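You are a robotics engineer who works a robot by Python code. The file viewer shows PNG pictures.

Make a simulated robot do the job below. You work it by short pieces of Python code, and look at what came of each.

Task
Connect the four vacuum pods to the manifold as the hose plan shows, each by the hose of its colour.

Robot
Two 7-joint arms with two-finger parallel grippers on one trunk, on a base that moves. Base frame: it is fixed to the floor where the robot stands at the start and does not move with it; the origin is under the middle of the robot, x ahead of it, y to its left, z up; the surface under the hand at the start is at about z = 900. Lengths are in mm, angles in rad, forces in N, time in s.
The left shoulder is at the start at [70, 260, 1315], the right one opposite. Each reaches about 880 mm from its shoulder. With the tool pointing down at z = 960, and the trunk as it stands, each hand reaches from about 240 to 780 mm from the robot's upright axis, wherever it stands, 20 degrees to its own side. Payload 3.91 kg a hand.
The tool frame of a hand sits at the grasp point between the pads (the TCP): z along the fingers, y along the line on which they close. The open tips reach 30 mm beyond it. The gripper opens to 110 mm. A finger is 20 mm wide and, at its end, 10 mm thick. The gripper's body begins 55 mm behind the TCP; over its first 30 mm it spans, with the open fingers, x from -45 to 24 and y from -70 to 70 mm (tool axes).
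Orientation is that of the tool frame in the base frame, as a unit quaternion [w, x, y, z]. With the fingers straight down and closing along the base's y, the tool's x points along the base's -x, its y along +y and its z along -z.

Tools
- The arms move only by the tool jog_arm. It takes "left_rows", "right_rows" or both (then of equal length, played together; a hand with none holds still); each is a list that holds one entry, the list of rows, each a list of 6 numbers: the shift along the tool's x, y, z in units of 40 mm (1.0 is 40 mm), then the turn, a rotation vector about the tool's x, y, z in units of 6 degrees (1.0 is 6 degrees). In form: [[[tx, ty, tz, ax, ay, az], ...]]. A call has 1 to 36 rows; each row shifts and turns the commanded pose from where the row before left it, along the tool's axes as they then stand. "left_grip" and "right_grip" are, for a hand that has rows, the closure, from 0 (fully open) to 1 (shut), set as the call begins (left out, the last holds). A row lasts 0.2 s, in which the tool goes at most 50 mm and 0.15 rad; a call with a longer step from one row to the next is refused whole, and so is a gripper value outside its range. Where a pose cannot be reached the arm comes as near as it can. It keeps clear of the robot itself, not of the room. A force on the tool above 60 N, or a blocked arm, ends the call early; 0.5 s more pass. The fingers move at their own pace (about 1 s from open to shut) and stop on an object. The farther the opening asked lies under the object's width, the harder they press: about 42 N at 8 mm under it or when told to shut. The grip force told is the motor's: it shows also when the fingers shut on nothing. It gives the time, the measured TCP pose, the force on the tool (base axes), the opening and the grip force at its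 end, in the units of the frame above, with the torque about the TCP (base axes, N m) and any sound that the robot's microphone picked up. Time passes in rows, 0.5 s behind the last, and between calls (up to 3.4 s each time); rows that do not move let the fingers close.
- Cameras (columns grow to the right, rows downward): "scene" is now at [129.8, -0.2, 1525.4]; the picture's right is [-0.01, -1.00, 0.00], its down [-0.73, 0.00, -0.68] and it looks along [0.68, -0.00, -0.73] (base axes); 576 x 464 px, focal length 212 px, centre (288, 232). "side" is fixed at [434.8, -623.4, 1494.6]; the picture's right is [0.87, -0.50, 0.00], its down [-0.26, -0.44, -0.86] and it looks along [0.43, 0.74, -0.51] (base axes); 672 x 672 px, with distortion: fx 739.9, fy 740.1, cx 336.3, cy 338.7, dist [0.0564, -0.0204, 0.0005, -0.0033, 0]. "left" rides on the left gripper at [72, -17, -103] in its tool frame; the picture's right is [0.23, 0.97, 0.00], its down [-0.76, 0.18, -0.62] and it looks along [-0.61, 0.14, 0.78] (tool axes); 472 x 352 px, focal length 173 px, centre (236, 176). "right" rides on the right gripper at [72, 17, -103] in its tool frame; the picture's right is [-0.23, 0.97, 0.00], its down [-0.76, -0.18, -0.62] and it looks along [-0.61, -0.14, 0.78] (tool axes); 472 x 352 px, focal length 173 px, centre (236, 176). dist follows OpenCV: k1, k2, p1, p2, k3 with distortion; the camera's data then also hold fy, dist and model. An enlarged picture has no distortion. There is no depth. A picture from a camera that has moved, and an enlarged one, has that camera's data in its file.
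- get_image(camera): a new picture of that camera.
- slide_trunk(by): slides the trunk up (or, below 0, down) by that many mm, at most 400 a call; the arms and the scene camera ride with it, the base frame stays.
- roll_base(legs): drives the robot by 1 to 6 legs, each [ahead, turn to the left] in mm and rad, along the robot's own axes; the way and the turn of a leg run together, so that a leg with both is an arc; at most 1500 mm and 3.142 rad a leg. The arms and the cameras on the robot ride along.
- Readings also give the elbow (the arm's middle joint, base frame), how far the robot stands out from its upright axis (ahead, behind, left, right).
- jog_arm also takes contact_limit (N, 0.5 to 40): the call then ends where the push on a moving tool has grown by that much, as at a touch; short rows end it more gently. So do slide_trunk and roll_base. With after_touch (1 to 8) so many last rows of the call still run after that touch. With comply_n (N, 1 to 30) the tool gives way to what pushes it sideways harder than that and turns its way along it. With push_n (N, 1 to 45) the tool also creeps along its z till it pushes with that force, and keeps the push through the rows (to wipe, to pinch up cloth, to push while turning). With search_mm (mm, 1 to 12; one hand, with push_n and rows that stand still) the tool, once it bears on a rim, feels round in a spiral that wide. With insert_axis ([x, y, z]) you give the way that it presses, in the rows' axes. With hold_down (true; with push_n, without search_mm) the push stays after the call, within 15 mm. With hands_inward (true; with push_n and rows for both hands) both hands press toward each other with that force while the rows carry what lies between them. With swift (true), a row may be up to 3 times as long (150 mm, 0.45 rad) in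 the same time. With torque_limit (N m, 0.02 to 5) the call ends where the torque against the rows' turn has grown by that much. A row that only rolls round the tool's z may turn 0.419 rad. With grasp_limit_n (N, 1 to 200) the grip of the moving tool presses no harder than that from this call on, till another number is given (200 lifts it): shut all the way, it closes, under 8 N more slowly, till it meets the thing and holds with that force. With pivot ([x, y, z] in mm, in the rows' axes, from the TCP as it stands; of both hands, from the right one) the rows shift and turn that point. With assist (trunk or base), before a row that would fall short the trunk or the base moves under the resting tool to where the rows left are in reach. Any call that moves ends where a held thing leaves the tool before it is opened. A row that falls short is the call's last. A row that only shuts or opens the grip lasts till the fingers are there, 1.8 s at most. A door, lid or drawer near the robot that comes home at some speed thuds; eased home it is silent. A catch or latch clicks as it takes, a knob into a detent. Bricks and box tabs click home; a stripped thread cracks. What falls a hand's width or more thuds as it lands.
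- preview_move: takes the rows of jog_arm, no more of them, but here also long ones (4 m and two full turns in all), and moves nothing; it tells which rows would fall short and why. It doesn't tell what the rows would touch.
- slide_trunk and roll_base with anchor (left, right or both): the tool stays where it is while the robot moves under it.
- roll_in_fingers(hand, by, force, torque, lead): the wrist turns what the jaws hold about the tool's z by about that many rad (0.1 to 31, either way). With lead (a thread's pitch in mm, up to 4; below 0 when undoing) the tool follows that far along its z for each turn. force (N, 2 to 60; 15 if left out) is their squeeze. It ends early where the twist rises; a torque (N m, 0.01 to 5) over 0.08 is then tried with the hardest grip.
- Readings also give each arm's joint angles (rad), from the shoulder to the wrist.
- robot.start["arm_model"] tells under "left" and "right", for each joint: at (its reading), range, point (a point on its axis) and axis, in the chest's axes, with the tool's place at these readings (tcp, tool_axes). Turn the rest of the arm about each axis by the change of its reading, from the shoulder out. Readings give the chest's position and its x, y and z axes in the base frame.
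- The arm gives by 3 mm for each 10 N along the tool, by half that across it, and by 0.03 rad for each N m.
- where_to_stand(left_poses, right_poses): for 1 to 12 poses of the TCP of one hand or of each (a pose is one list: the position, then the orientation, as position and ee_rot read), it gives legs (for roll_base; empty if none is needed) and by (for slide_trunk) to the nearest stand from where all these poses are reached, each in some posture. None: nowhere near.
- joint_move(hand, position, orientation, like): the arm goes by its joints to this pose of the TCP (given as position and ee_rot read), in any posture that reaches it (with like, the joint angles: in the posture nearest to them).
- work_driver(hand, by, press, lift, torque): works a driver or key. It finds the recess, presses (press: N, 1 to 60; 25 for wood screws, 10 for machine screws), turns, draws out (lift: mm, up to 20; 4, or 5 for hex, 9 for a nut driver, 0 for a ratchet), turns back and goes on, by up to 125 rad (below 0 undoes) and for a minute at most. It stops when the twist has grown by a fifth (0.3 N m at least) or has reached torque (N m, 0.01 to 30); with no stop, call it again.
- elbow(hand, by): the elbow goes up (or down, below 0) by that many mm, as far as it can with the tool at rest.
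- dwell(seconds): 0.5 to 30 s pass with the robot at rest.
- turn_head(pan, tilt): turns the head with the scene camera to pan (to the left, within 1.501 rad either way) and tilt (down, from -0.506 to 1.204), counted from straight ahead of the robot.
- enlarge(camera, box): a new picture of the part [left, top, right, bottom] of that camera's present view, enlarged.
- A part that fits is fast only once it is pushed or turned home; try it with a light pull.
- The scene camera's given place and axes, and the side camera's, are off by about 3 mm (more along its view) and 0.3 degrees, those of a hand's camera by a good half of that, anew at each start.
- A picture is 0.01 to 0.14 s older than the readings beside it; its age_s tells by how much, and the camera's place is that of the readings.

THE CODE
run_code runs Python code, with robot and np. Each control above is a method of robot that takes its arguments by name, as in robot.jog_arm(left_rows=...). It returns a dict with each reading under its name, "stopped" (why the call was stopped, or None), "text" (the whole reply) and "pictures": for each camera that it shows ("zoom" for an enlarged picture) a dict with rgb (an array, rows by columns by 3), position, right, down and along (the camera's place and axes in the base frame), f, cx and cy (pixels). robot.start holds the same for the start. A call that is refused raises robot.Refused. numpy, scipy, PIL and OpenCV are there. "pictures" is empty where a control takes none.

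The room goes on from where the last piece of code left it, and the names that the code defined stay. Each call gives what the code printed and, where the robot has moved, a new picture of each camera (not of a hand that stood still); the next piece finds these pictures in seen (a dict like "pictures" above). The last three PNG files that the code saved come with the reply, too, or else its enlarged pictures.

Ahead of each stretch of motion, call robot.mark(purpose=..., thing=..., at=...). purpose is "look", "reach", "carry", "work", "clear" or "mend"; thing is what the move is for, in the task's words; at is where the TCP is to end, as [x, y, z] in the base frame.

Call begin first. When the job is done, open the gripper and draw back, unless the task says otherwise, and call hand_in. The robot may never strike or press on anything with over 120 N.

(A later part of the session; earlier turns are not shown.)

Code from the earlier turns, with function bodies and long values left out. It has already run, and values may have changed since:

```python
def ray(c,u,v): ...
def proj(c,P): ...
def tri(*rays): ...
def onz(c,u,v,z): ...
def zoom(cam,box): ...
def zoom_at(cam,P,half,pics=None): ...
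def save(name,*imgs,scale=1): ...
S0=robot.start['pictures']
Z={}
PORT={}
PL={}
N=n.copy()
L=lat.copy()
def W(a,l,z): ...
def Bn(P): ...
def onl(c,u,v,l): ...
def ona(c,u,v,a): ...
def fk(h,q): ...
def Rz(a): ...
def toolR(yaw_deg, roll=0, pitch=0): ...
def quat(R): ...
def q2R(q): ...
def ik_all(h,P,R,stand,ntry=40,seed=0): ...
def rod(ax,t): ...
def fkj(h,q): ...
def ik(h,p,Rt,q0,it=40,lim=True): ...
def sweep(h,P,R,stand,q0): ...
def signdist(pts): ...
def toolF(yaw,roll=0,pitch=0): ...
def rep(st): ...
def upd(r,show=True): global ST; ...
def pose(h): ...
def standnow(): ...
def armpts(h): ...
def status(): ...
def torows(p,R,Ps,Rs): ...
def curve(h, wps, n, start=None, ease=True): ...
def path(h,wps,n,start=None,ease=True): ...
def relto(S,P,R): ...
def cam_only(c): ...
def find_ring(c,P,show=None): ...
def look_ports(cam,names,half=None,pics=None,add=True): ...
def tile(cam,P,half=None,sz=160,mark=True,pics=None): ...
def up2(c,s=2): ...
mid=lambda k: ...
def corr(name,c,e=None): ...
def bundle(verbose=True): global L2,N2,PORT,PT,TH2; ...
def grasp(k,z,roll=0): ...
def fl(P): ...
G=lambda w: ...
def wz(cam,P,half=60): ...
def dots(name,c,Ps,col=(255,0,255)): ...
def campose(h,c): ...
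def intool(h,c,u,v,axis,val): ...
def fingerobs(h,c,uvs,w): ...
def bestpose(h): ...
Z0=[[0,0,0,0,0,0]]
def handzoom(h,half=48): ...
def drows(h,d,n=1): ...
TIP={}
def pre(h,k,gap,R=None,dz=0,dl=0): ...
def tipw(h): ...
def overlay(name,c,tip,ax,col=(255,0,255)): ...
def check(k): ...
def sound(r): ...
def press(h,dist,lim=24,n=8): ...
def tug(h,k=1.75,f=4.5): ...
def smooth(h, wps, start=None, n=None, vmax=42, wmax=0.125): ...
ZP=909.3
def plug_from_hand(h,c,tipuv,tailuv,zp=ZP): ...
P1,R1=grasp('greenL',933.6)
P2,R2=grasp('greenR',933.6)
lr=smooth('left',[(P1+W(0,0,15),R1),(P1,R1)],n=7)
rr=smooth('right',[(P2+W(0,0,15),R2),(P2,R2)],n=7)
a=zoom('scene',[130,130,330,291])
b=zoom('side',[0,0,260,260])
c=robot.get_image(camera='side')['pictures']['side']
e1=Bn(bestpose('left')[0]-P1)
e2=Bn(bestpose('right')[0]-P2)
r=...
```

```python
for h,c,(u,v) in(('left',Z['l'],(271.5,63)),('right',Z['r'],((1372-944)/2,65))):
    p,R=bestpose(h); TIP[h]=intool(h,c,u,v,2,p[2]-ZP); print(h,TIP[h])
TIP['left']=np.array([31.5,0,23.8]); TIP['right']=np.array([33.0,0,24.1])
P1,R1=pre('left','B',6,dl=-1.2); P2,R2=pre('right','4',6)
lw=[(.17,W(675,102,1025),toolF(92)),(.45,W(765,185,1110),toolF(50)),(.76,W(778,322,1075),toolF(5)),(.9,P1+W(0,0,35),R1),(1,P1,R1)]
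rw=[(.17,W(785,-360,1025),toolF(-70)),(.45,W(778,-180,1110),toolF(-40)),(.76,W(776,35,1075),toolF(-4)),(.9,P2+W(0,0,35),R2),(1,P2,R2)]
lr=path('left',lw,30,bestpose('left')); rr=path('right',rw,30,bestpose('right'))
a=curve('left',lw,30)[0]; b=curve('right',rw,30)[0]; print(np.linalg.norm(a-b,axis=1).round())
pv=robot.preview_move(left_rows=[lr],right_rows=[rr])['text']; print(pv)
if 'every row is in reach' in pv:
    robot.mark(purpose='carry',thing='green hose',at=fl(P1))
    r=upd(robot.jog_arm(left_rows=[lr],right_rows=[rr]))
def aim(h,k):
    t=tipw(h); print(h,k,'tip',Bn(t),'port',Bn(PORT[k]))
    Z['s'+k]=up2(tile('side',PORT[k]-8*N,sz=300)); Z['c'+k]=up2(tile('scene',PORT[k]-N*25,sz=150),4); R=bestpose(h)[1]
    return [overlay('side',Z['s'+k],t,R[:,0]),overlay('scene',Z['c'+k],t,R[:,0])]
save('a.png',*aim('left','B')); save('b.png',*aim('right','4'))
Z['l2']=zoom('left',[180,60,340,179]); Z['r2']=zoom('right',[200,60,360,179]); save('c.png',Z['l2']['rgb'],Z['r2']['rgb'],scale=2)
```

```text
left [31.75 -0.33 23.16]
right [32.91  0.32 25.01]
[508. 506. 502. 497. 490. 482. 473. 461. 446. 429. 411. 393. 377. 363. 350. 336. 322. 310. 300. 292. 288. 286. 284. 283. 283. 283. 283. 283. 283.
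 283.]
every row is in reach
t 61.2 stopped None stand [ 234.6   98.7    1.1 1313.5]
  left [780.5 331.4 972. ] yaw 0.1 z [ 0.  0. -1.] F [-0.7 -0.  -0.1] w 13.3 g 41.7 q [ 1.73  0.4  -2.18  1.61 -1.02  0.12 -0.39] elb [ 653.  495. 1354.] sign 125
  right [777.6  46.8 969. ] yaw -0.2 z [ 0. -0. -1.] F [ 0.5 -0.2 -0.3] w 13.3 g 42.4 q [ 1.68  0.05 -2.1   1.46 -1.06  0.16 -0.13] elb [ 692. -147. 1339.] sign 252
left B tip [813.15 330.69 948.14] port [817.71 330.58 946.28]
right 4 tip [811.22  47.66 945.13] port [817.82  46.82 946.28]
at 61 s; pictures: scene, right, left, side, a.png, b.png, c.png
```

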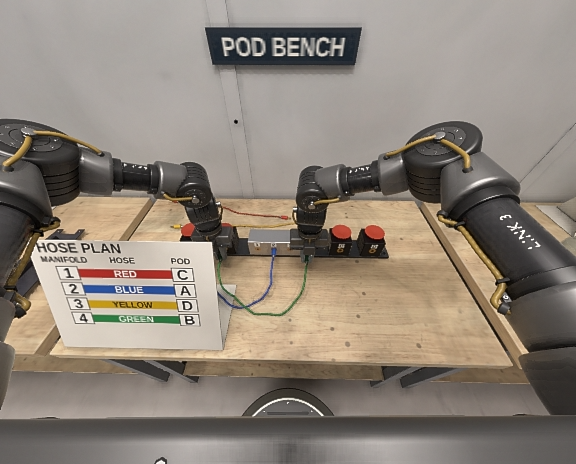

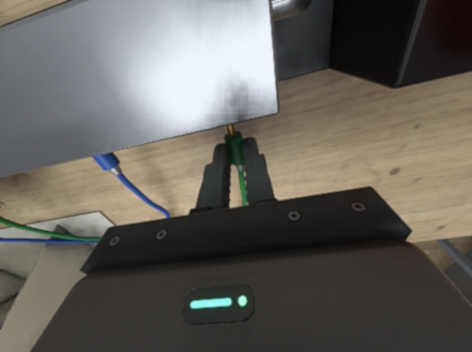

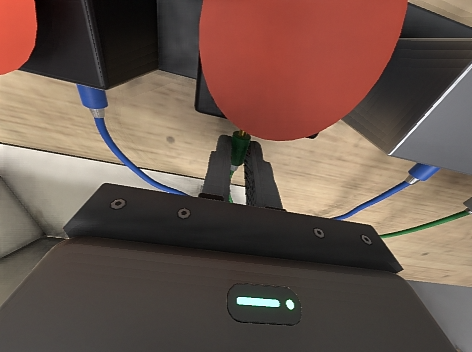

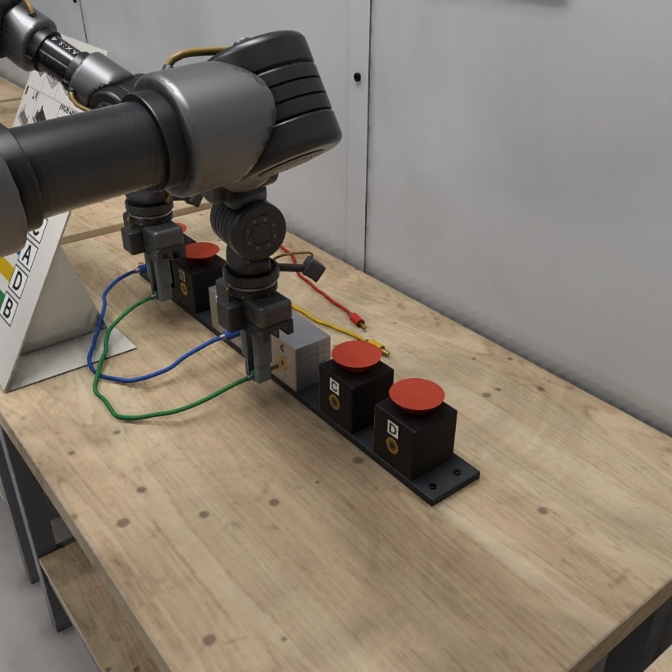

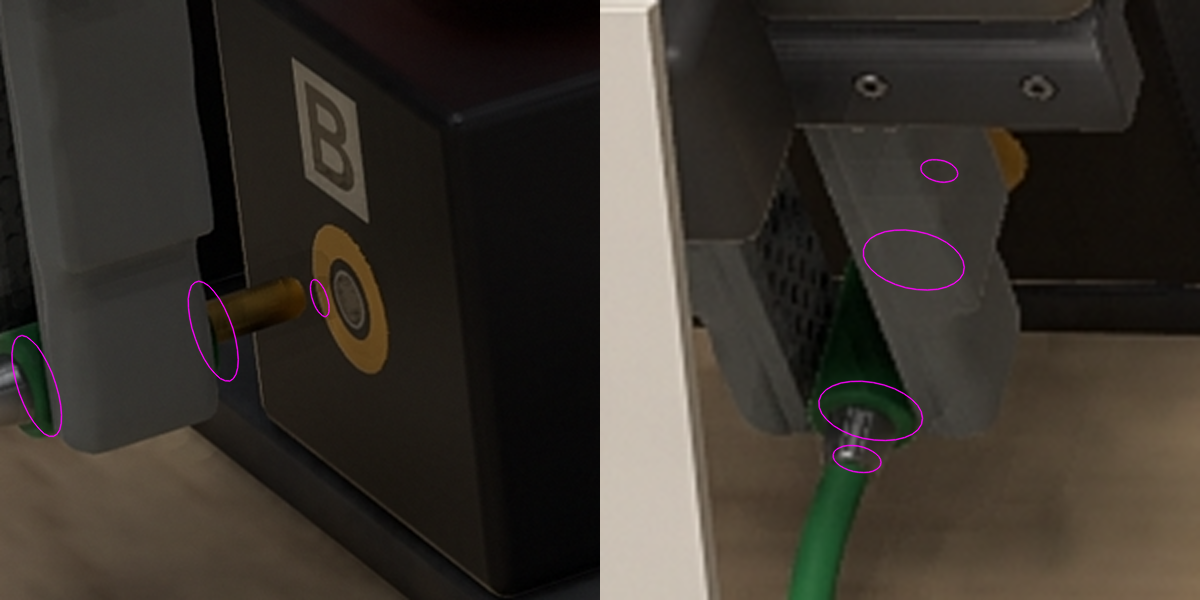

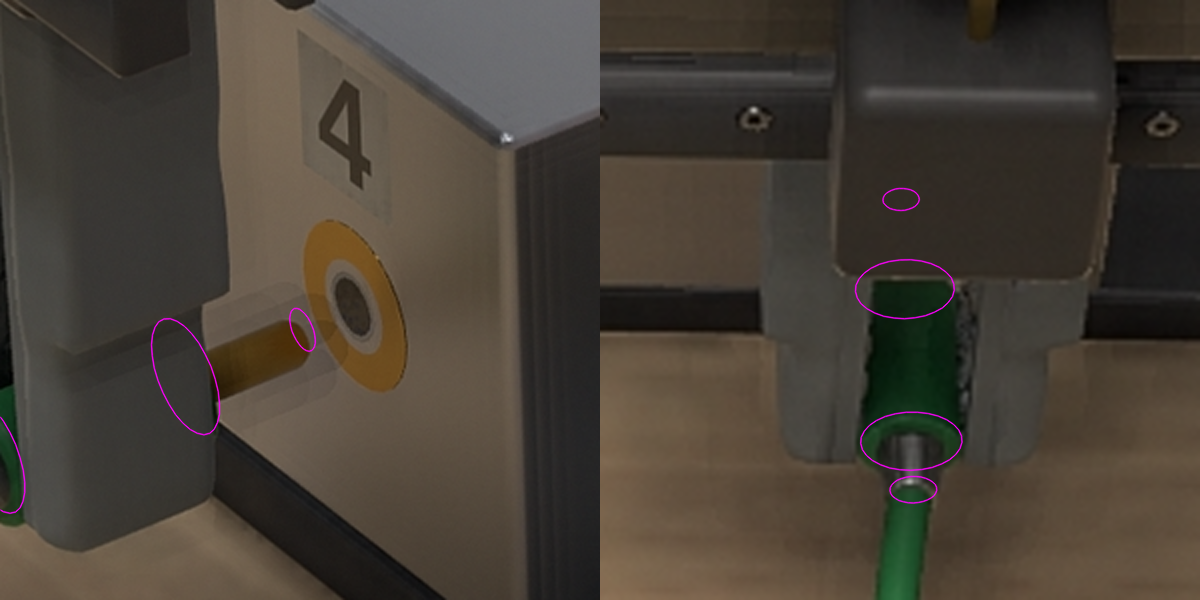

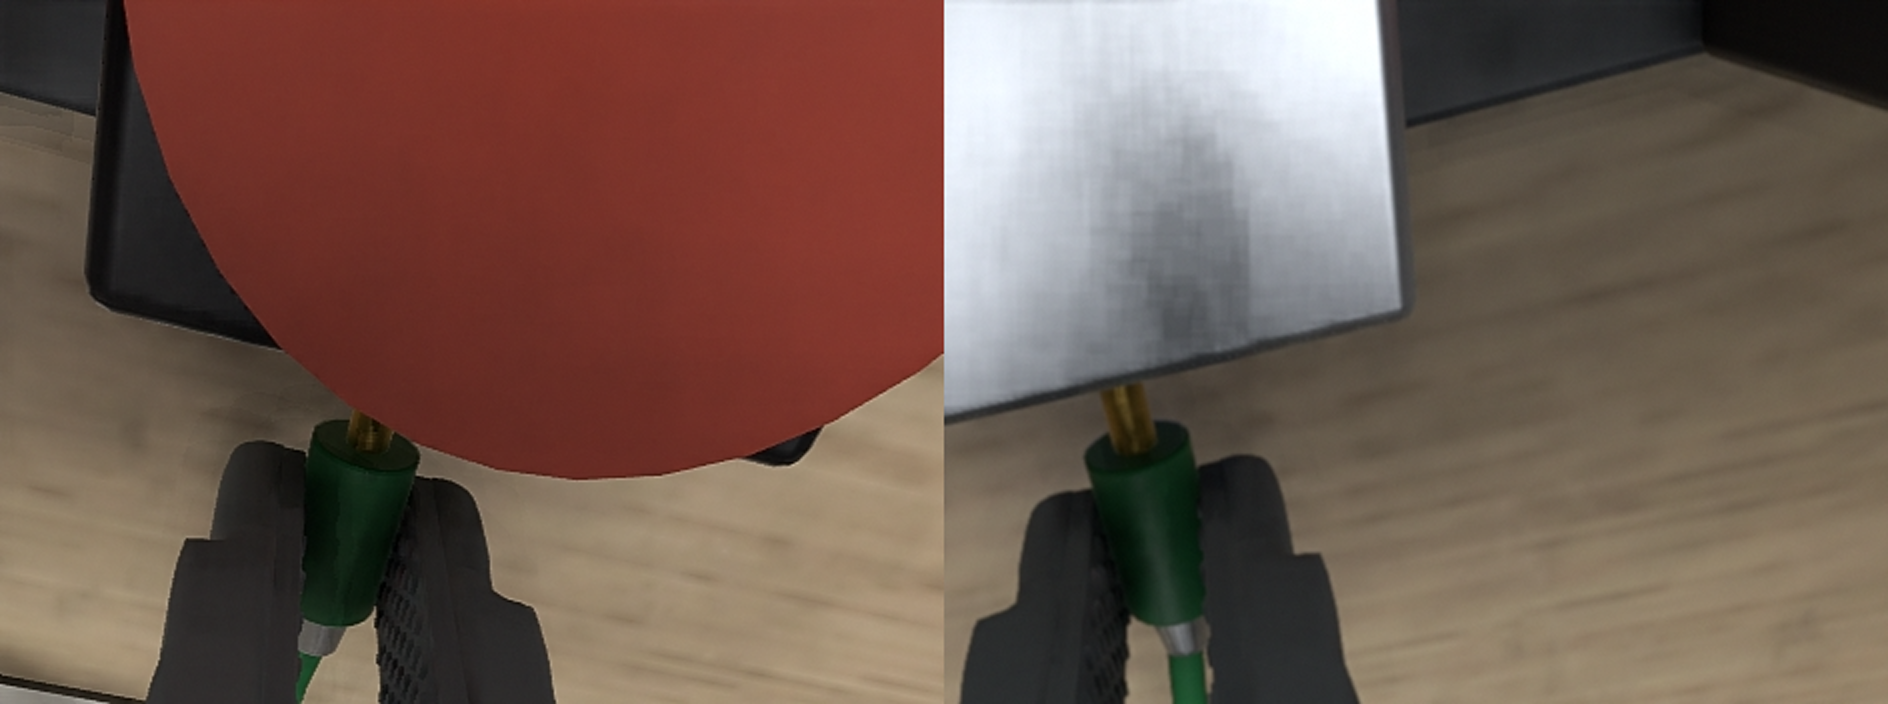

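```python
a=intool('left',Z['l2'],84/2,299/2,2,-12); b=intool('left',Z['l2'],797/2,470/2,2,-12); m=(a+b)/2; print(a,b,m)
c=intool('right',Z['r2'],(1413-944)/2,316/2,2,-15); print(c)
lB=PORT['B']@L+m[1]+0.2; l4=PORT['4']@L+(c[1]-28)
print('B tip',Bn(onl(corr('side',Z['sB']),301,295,lB)),'4 tip',Bn(onl(corr('side',Z['s4']),303,339,l4)))
print('port px',proj(corr('side',Z['sB']),PORT['B']),proj(corr('side',Z['s4']),PORT['4']))
print('scene rear',Bn(ona(corr('scene',Z['cB']),862-600,413,769)),Bn(ona(corr('scene',Z['c4']),907-600,446,768)))
```

```text
[ 39.42 -32.73 -12.  ] [ 38.98  36.47 -12.  ] [ 39.2    1.87 -12.  ]
[ 41.36  31.49 -15.  ]
B tip [811.32 332.65 948.43] 4 tip [812.9   50.31 941.86]
port px [351.69 301.32] [353.91 305.42]
scene rear [769.   330.68 950.62] [768.    48.5  945.62]
at 61 s; pictures: none, as the robot has not moved
```

```python
robot.mark(purpose='work',thing='green hose into pod B and manifold port 4',at=fl(PORT['4']+N*16-toolF(0)@TIP['right']))
r=upd(robot.jog_arm(left_rows=[drows('left',W(3.5,-2,-2.1),2)],right_rows=[drows('right',W(3,-1.9,3.0),2)],contact_limit=3))
save('a.png',*aim('left','B')); save('b.png',*aim('right','4'))
Z['l2']=zoom('left',[180,60,340,179]); Z['r2']=zoom('right',[200,60,360,179]); save('c.png',Z['l2']['rgb'],Z['r2']['rgb'],scale=2)
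```

```text
t 62.2 stopped None stand [ 234.5   98.5    1.1 1313.5]
  left [784.  329.5 968.7] yaw 0.1 z [ 0.  0. -1.] F [-0.   0.5 -0.2] w 13.3 g 41.7 q [ 1.72  0.39 -2.18  1.59 -1.02  0.13 -0.4 ] elb [ 651.  490. 1350.] sign 128
  right [781.3  45.2 970.8] yaw -0.2 z [ 0. -0. -1.] F [-0.1 -1.  -0.3] w 13.3 g 41.6 q [ 1.69  0.06 -2.1   1.45 -1.07  0.17 -0.13] elb [ 689. -144. 1348.] sign 256
left B tip [816.46 329.22 943.82] port [817.71 330.58 946.28]
right 4 tip [815.01  45.46 947.56] port [817.82  46.82 946.28]
at 62 s; pictures: scene, right, left, side, a.png, b.png, c.png
```

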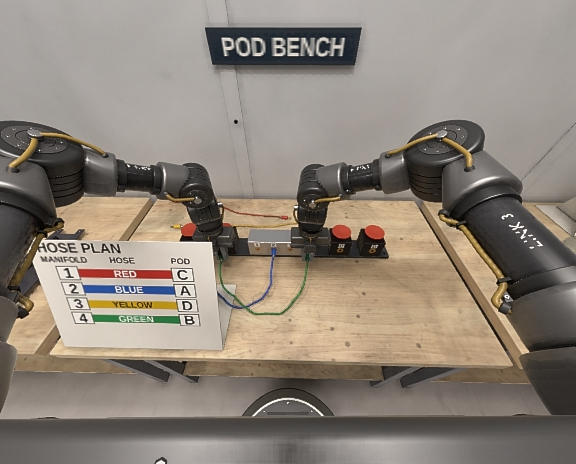

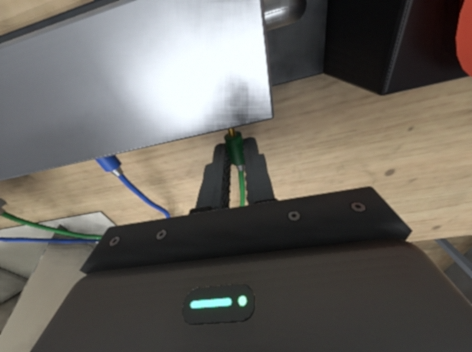

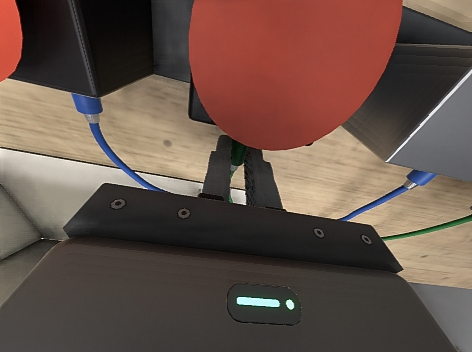

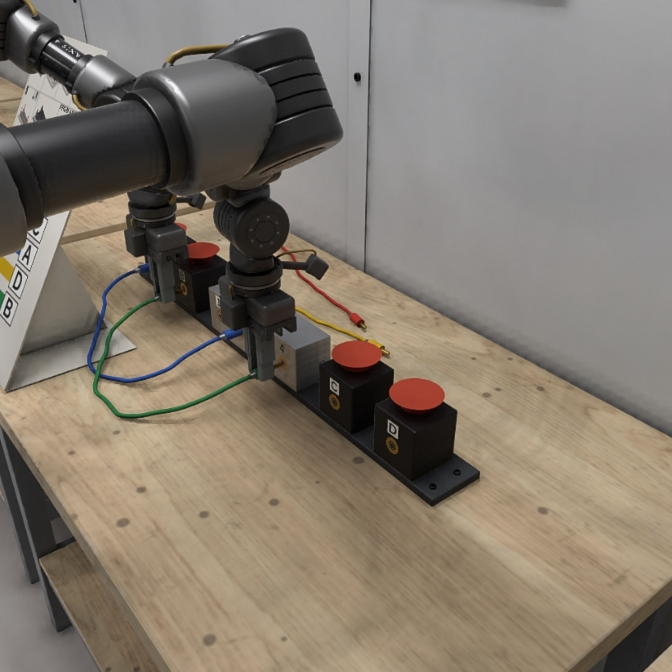

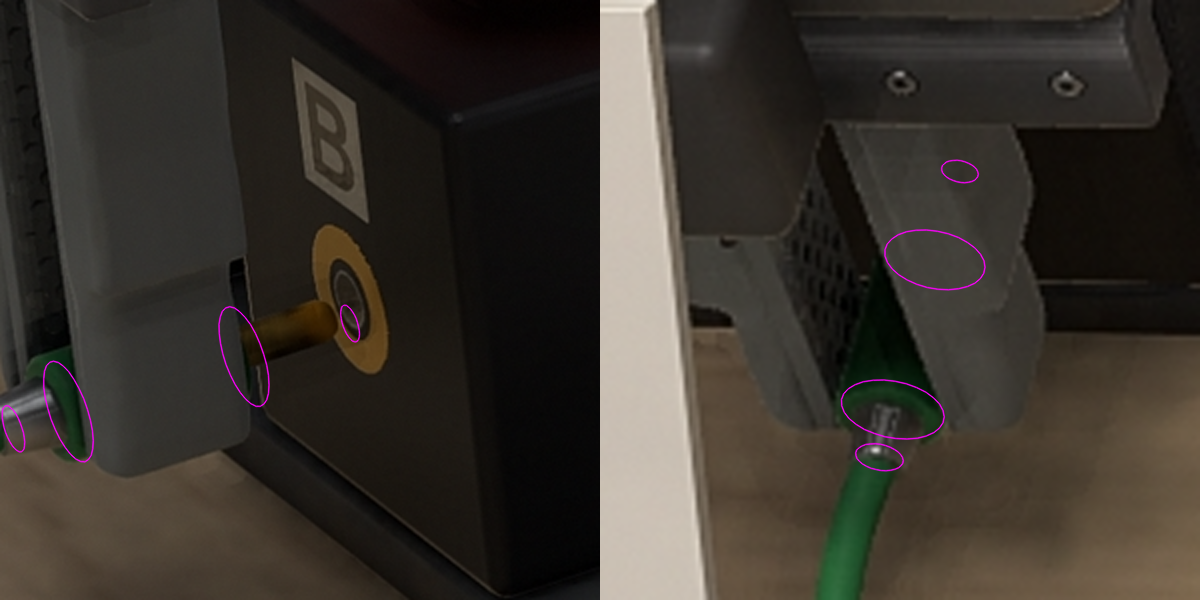

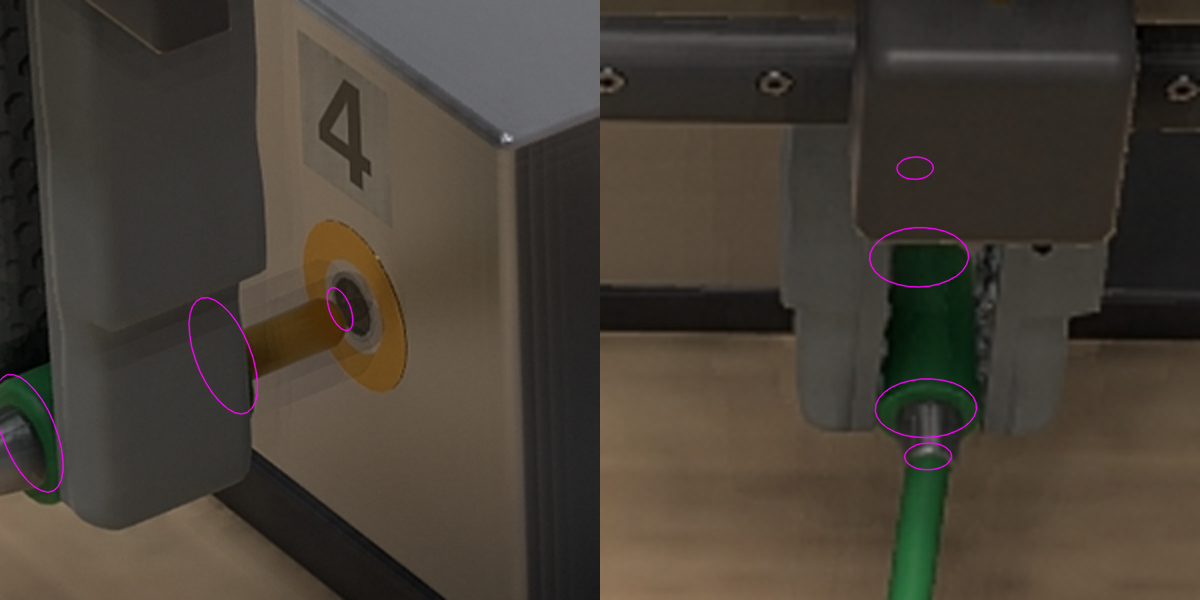

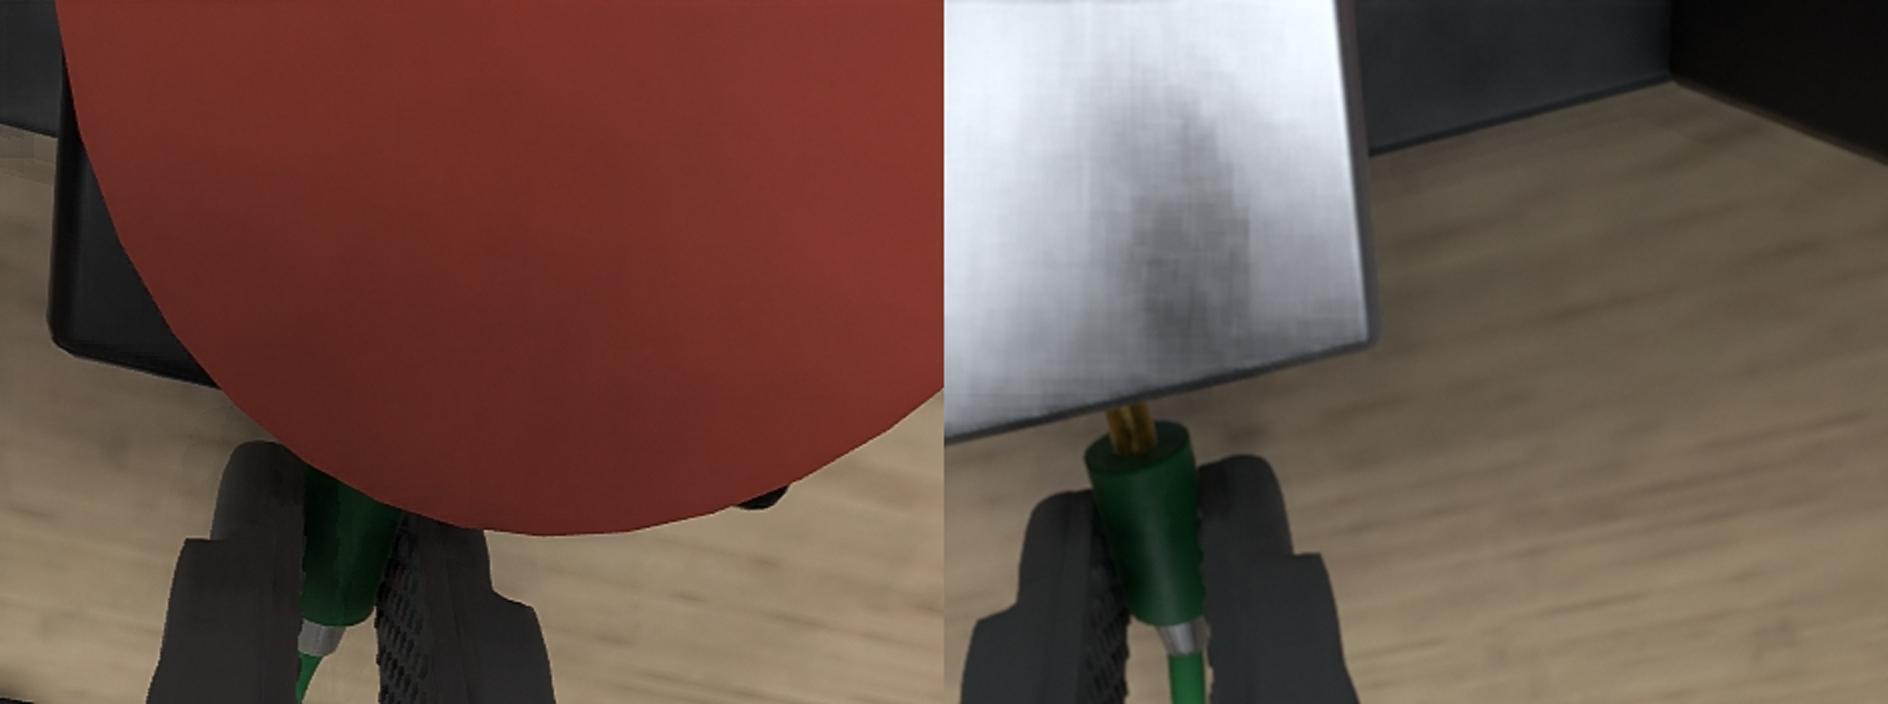

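```python
a=intool('left',Z['l2'],46/2,345/2,2,-15.5); b=intool('left',Z['l2'],772/2,514/2,2,-15.5); print((a+b)/2, intool('right',Z['r2'],(1380-944)/2,344/2,2,-12.5))
def plugin(h,k,d,thing,dist=20):
    robot.mark(purpose='work',thing=thing,at=fl(PORT[k]+N*16-toolF(0)@TIP[h]))
    r=upd(robot.jog_arm(**{h+'_rows':[drows(h,W(1.5,d[1],d[2]),1)+drows(h,W(d[0]-1.5,0,0),3)]},contact_limit=3),False)
    dep=(tipw(h)-PORT[k])@N-1.4; print('eased',dep,r['stopped'],Bn(r[h+'_ft_force']))
    if dep<2.5: return False
    r=press(h,16-dep+9)
    if not sound(r): return False
    robot.mark(purpose='work',thing='light pull on '+thing,at=fl(pose(h)[0]))
    r=tug(h,f=4); return True
ok=plugin('right','4',(9,0,0.3),'green hose at manifold port 4'); print(ok)
status(); s,c=check('4')
```

```text
[ 35.74  -0.33 -15.5 ] [ 38.55  28.83 -12.5 ]
eased 1.478385786112336 stopped in row 4 (right hand): the force on the tool changed by as much as was asked; the commanded pose now lies on the row's line, as far along as the tool got [-1.44  1.22 -0.9 ]
False
t 63.8 stopped stopped in row 4 (right hand): the force on the tool changed by as much as was asked; the commanded pose now lies on the row's line, as far along as the tool got stand [ 234.5   98.6    1.1 1313.5]
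  left [784.1 329.7 968.9] yaw 0.1 z [ 0.  0. -1.] F [-0.3  0.  -0.8] w 13.3 g 42.1 q [ 1.72  0.39 -2.18  1.59 -1.02  0.13 -0.4 ] elb [ 651.  490. 1350.] sign 128
  right [787.2  44.2 971.4] yaw 0.0 z [-0. -0. -1.] F [-1.4  1.2 -0.9] w 13.3 g 42.3 q [ 1.69  0.05 -2.1   1.42 -1.06  0.19 -0.16] elb [ 690. -144. 1344.] sign 258
at 64 s; pictures: scene, right, side, a.png
```

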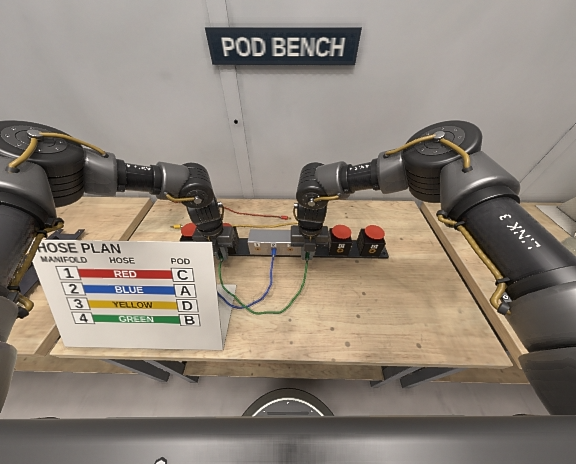

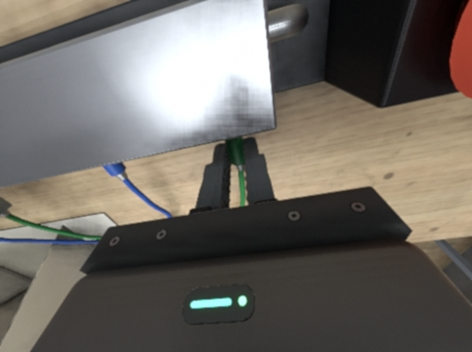

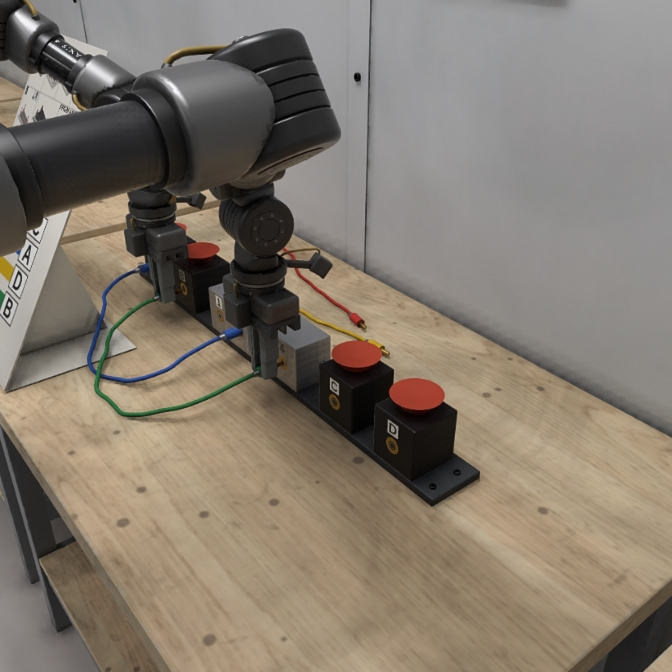

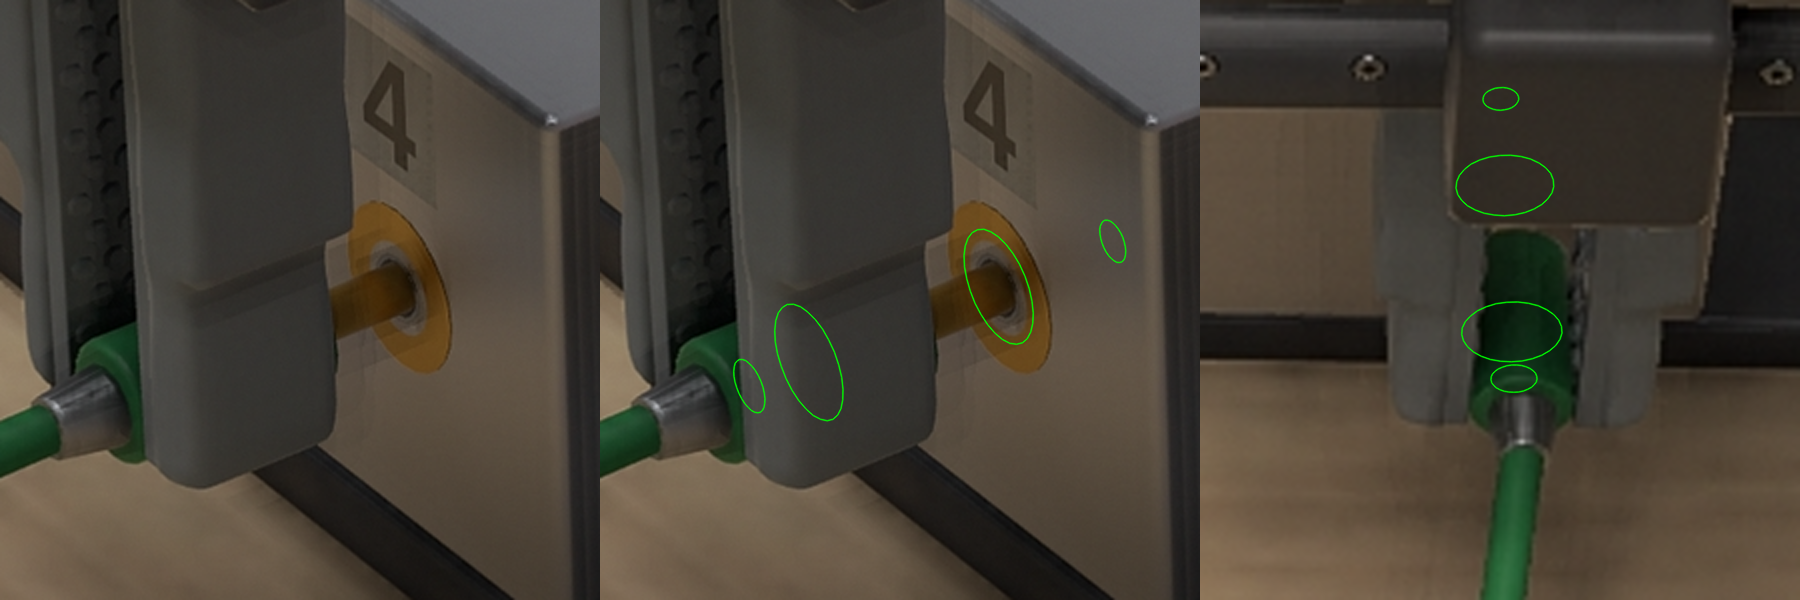

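```python
def press(h,dist,lim=24,n=8,dl=0,dz=0):
    rows=drows(h,W(dist/n,dl,dz),1)+[[dist/n/40,0,0,0,0,0]]*(n-1)
    r=upd(robot.jog_arm(**{h+'_rows':[rows]},contact_limit=lim),False)
    print('press',h,'F',Bn(r[h+'_ft_force']),sound(r),r['stopped'],'tip',Bn(tipw(h))); return r
r=press('right',22.5,dl=0.9)
if sound(r):
    robot.mark(purpose='work',thing='light pull on green hose at port 4',at=fl(pose('right')[0]))
    r=tug('right',f=4)
status(); s,c=check('4'); save('b.png',*aim('left','B'))
```

```text
press right F [-16.41   0.42  -1.4 ] ['heard: snap'] None tip [834.93  46.14 947.27]
pull right 11.7 F [ 2.33  0.88 -2.95] [] tip [835.01  46.54 947.62]
t 66.8 stopped None stand [ 236.6   97.4    1.1 1315. ]
  left [783.5 328.7 968.2] yaw 0.1 z [ 0.  0. -1.] F [-0.4 -0.4 -0.3] w 13.3 g 41.8 q [ 1.72  0.39 -2.18  1.59 -1.02  0.13 -0.4 ] elb [ 654.  489. 1352.] sign 130
  right [801.4  45.5 971.8] yaw 0.0 z [-0. -0. -1.] F [ 2.5  1.4 -3.1] w 13.3 g 41.9 q [ 1.68  0.04 -2.11  1.35 -1.07  0.22 -0.2 ] elb [ 689. -140. 1340.] sign 266
left B tip [816.14 328.08 943.68] port [817.71 330.58 946.28]
at 67 s; pictures: scene, right, side, a.png, b.png
```

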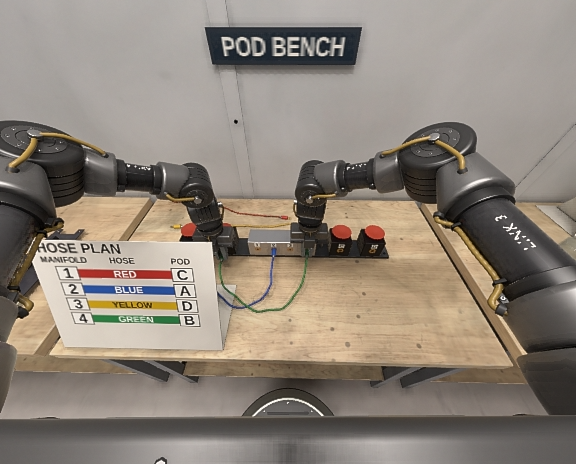

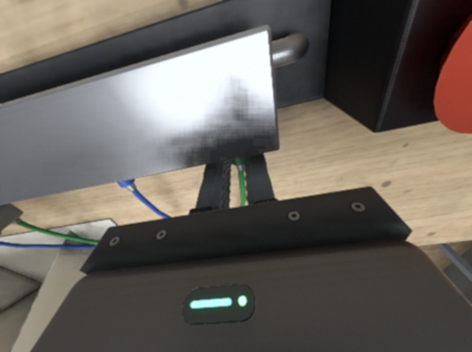

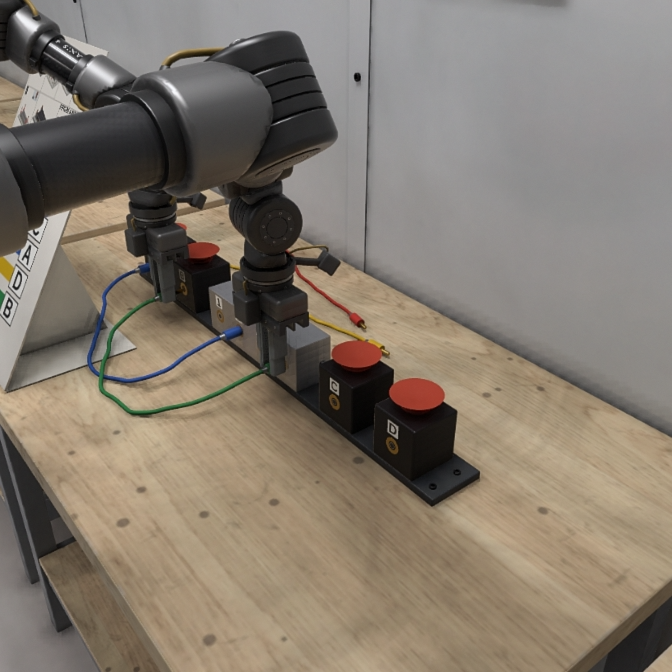

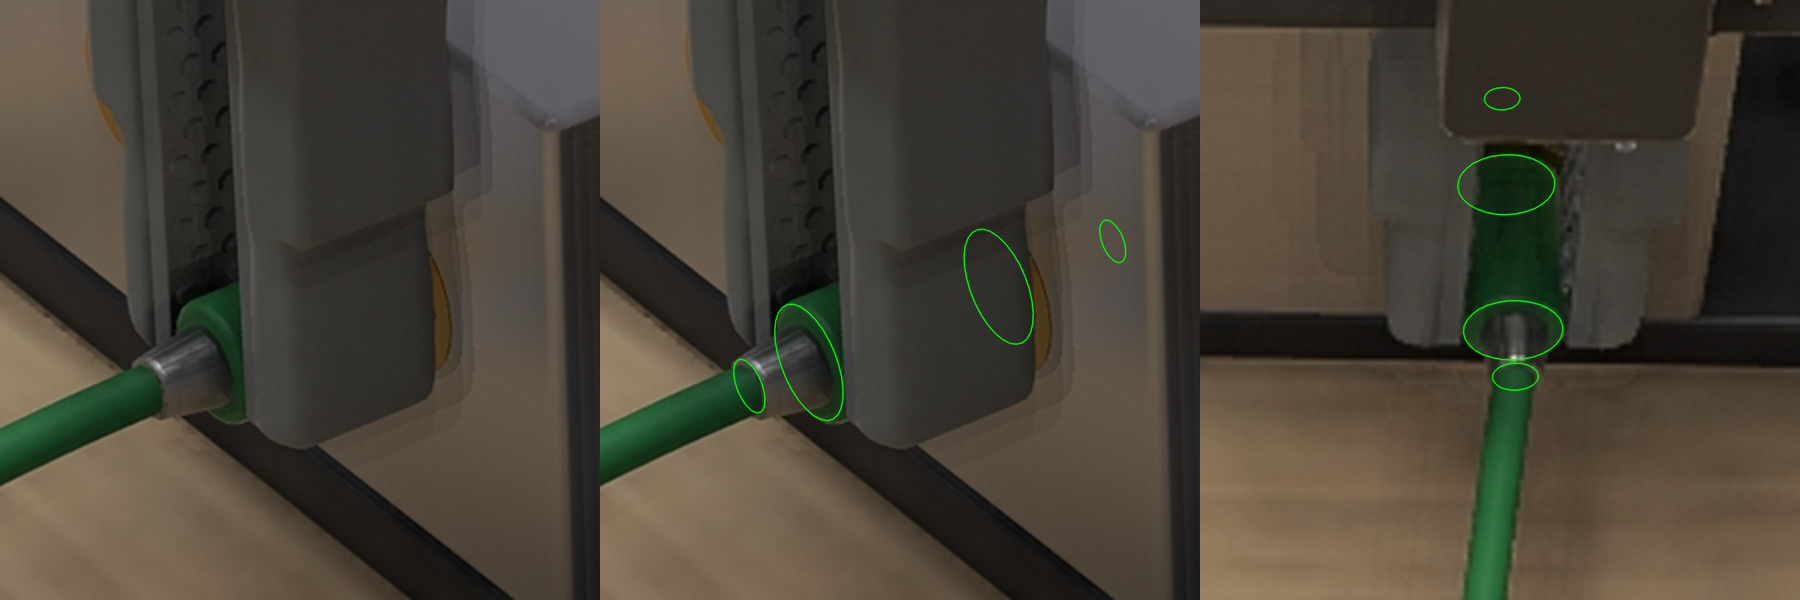

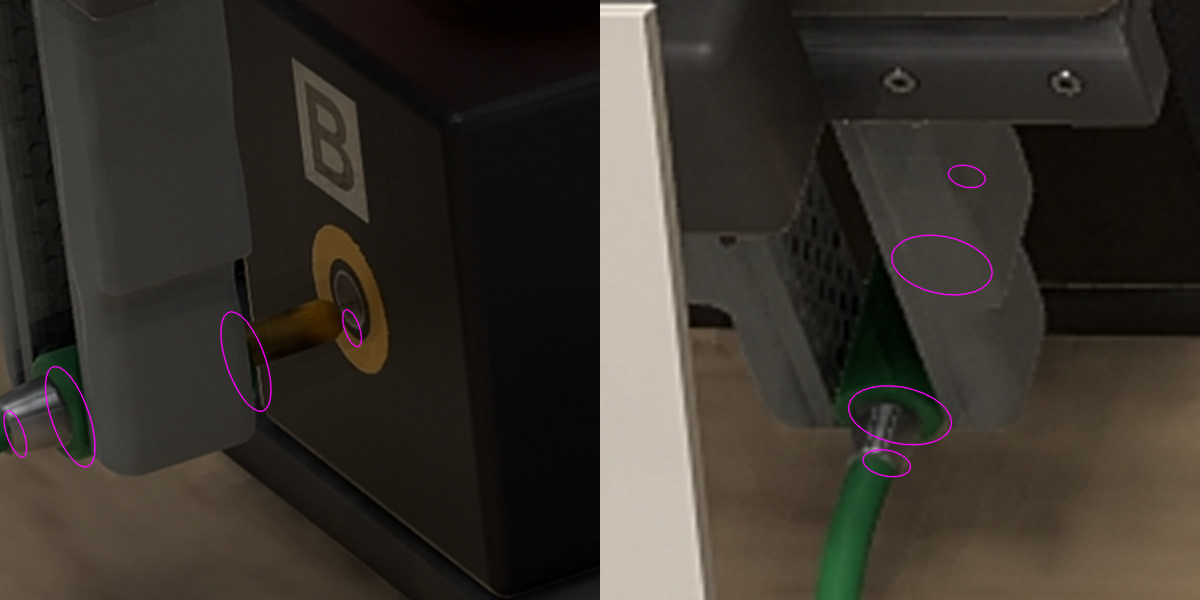

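```python
r=upd(robot.jog_arm(right_rows=[[[-1.6/40,0,0,0,0,0]]+Z0*2]),False); print(Bn(r['right_mean force']),Bn(tipw('right')))
robot.mark(purpose='work',thing='green hose into pod B',at=fl(PORT['B']+N*16-toolF(0)@TIP['left']))
r=upd(robot.jog_arm(left_rows=[drows('left',W(0.5,0.3,1.5),1)+Z0],right_rows=[Z0*2],right_grip=G(27)),False)
r=upd(robot.jog_arm(left_rows=[drows('left',W(7.5,0,0),3)],contact_limit=3),False)
dep=(tipw('left')-PORT['B'])@N-1.6; print('eased',dep,r['stopped'],Bn(r['left_ft_force']))
if dep>2.2:
    r=press('left',16-dep+9)
    if sound(r):
        robot.mark(purpose='work',thing='light pull on green hose at pod B',at=fl(pose('left')[0]))
        r=tug('left',f=4)
status(); s,c=check('B')
```

```text
[ 7.73  1.06 -2.19] [835.14  46.52 947.13]
eased 2.496935463669008 stopped in row 3 (left hand): the force on the tool changed by as much as was asked; the commanded pose now lies on the row's line, as far along as the tool got [0.13 0.89 0.  ]
press left F [-14.62   0.87   1.4 ] ['heard: snap'] None tip [835.16 329.01 945.18]
pull left 10.6 F [2.94 1.86 0.18] [] tip [834.74 329.   945.81]
t 73.8 stopped None stand [ 236.    98.2    1.1 1314. ]
  left [802.5 329.6 969.5] yaw 0.3 z [ 0.  0. -1.] F [ 3.   2.1 -1.3] w 13.3 g 42.3 q [ 1.72  0.36 -2.18  1.5  -1.02  0.17 -0.44] elb [ 658.  477. 1347.] sign 142
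  right [801.4  45.4 969.8] yaw -0.2 z [ 0. -0. -1.] F [ 0.4 -0.2  0.5] w 27.6 g 0.1 q [ 1.68  0.04 -2.11  1.35 -1.06  0.21 -0.2 ] elb [ 688. -138. 1340.] sign 264
at 74 s; pictures: scene, right, left, side, a.png
```

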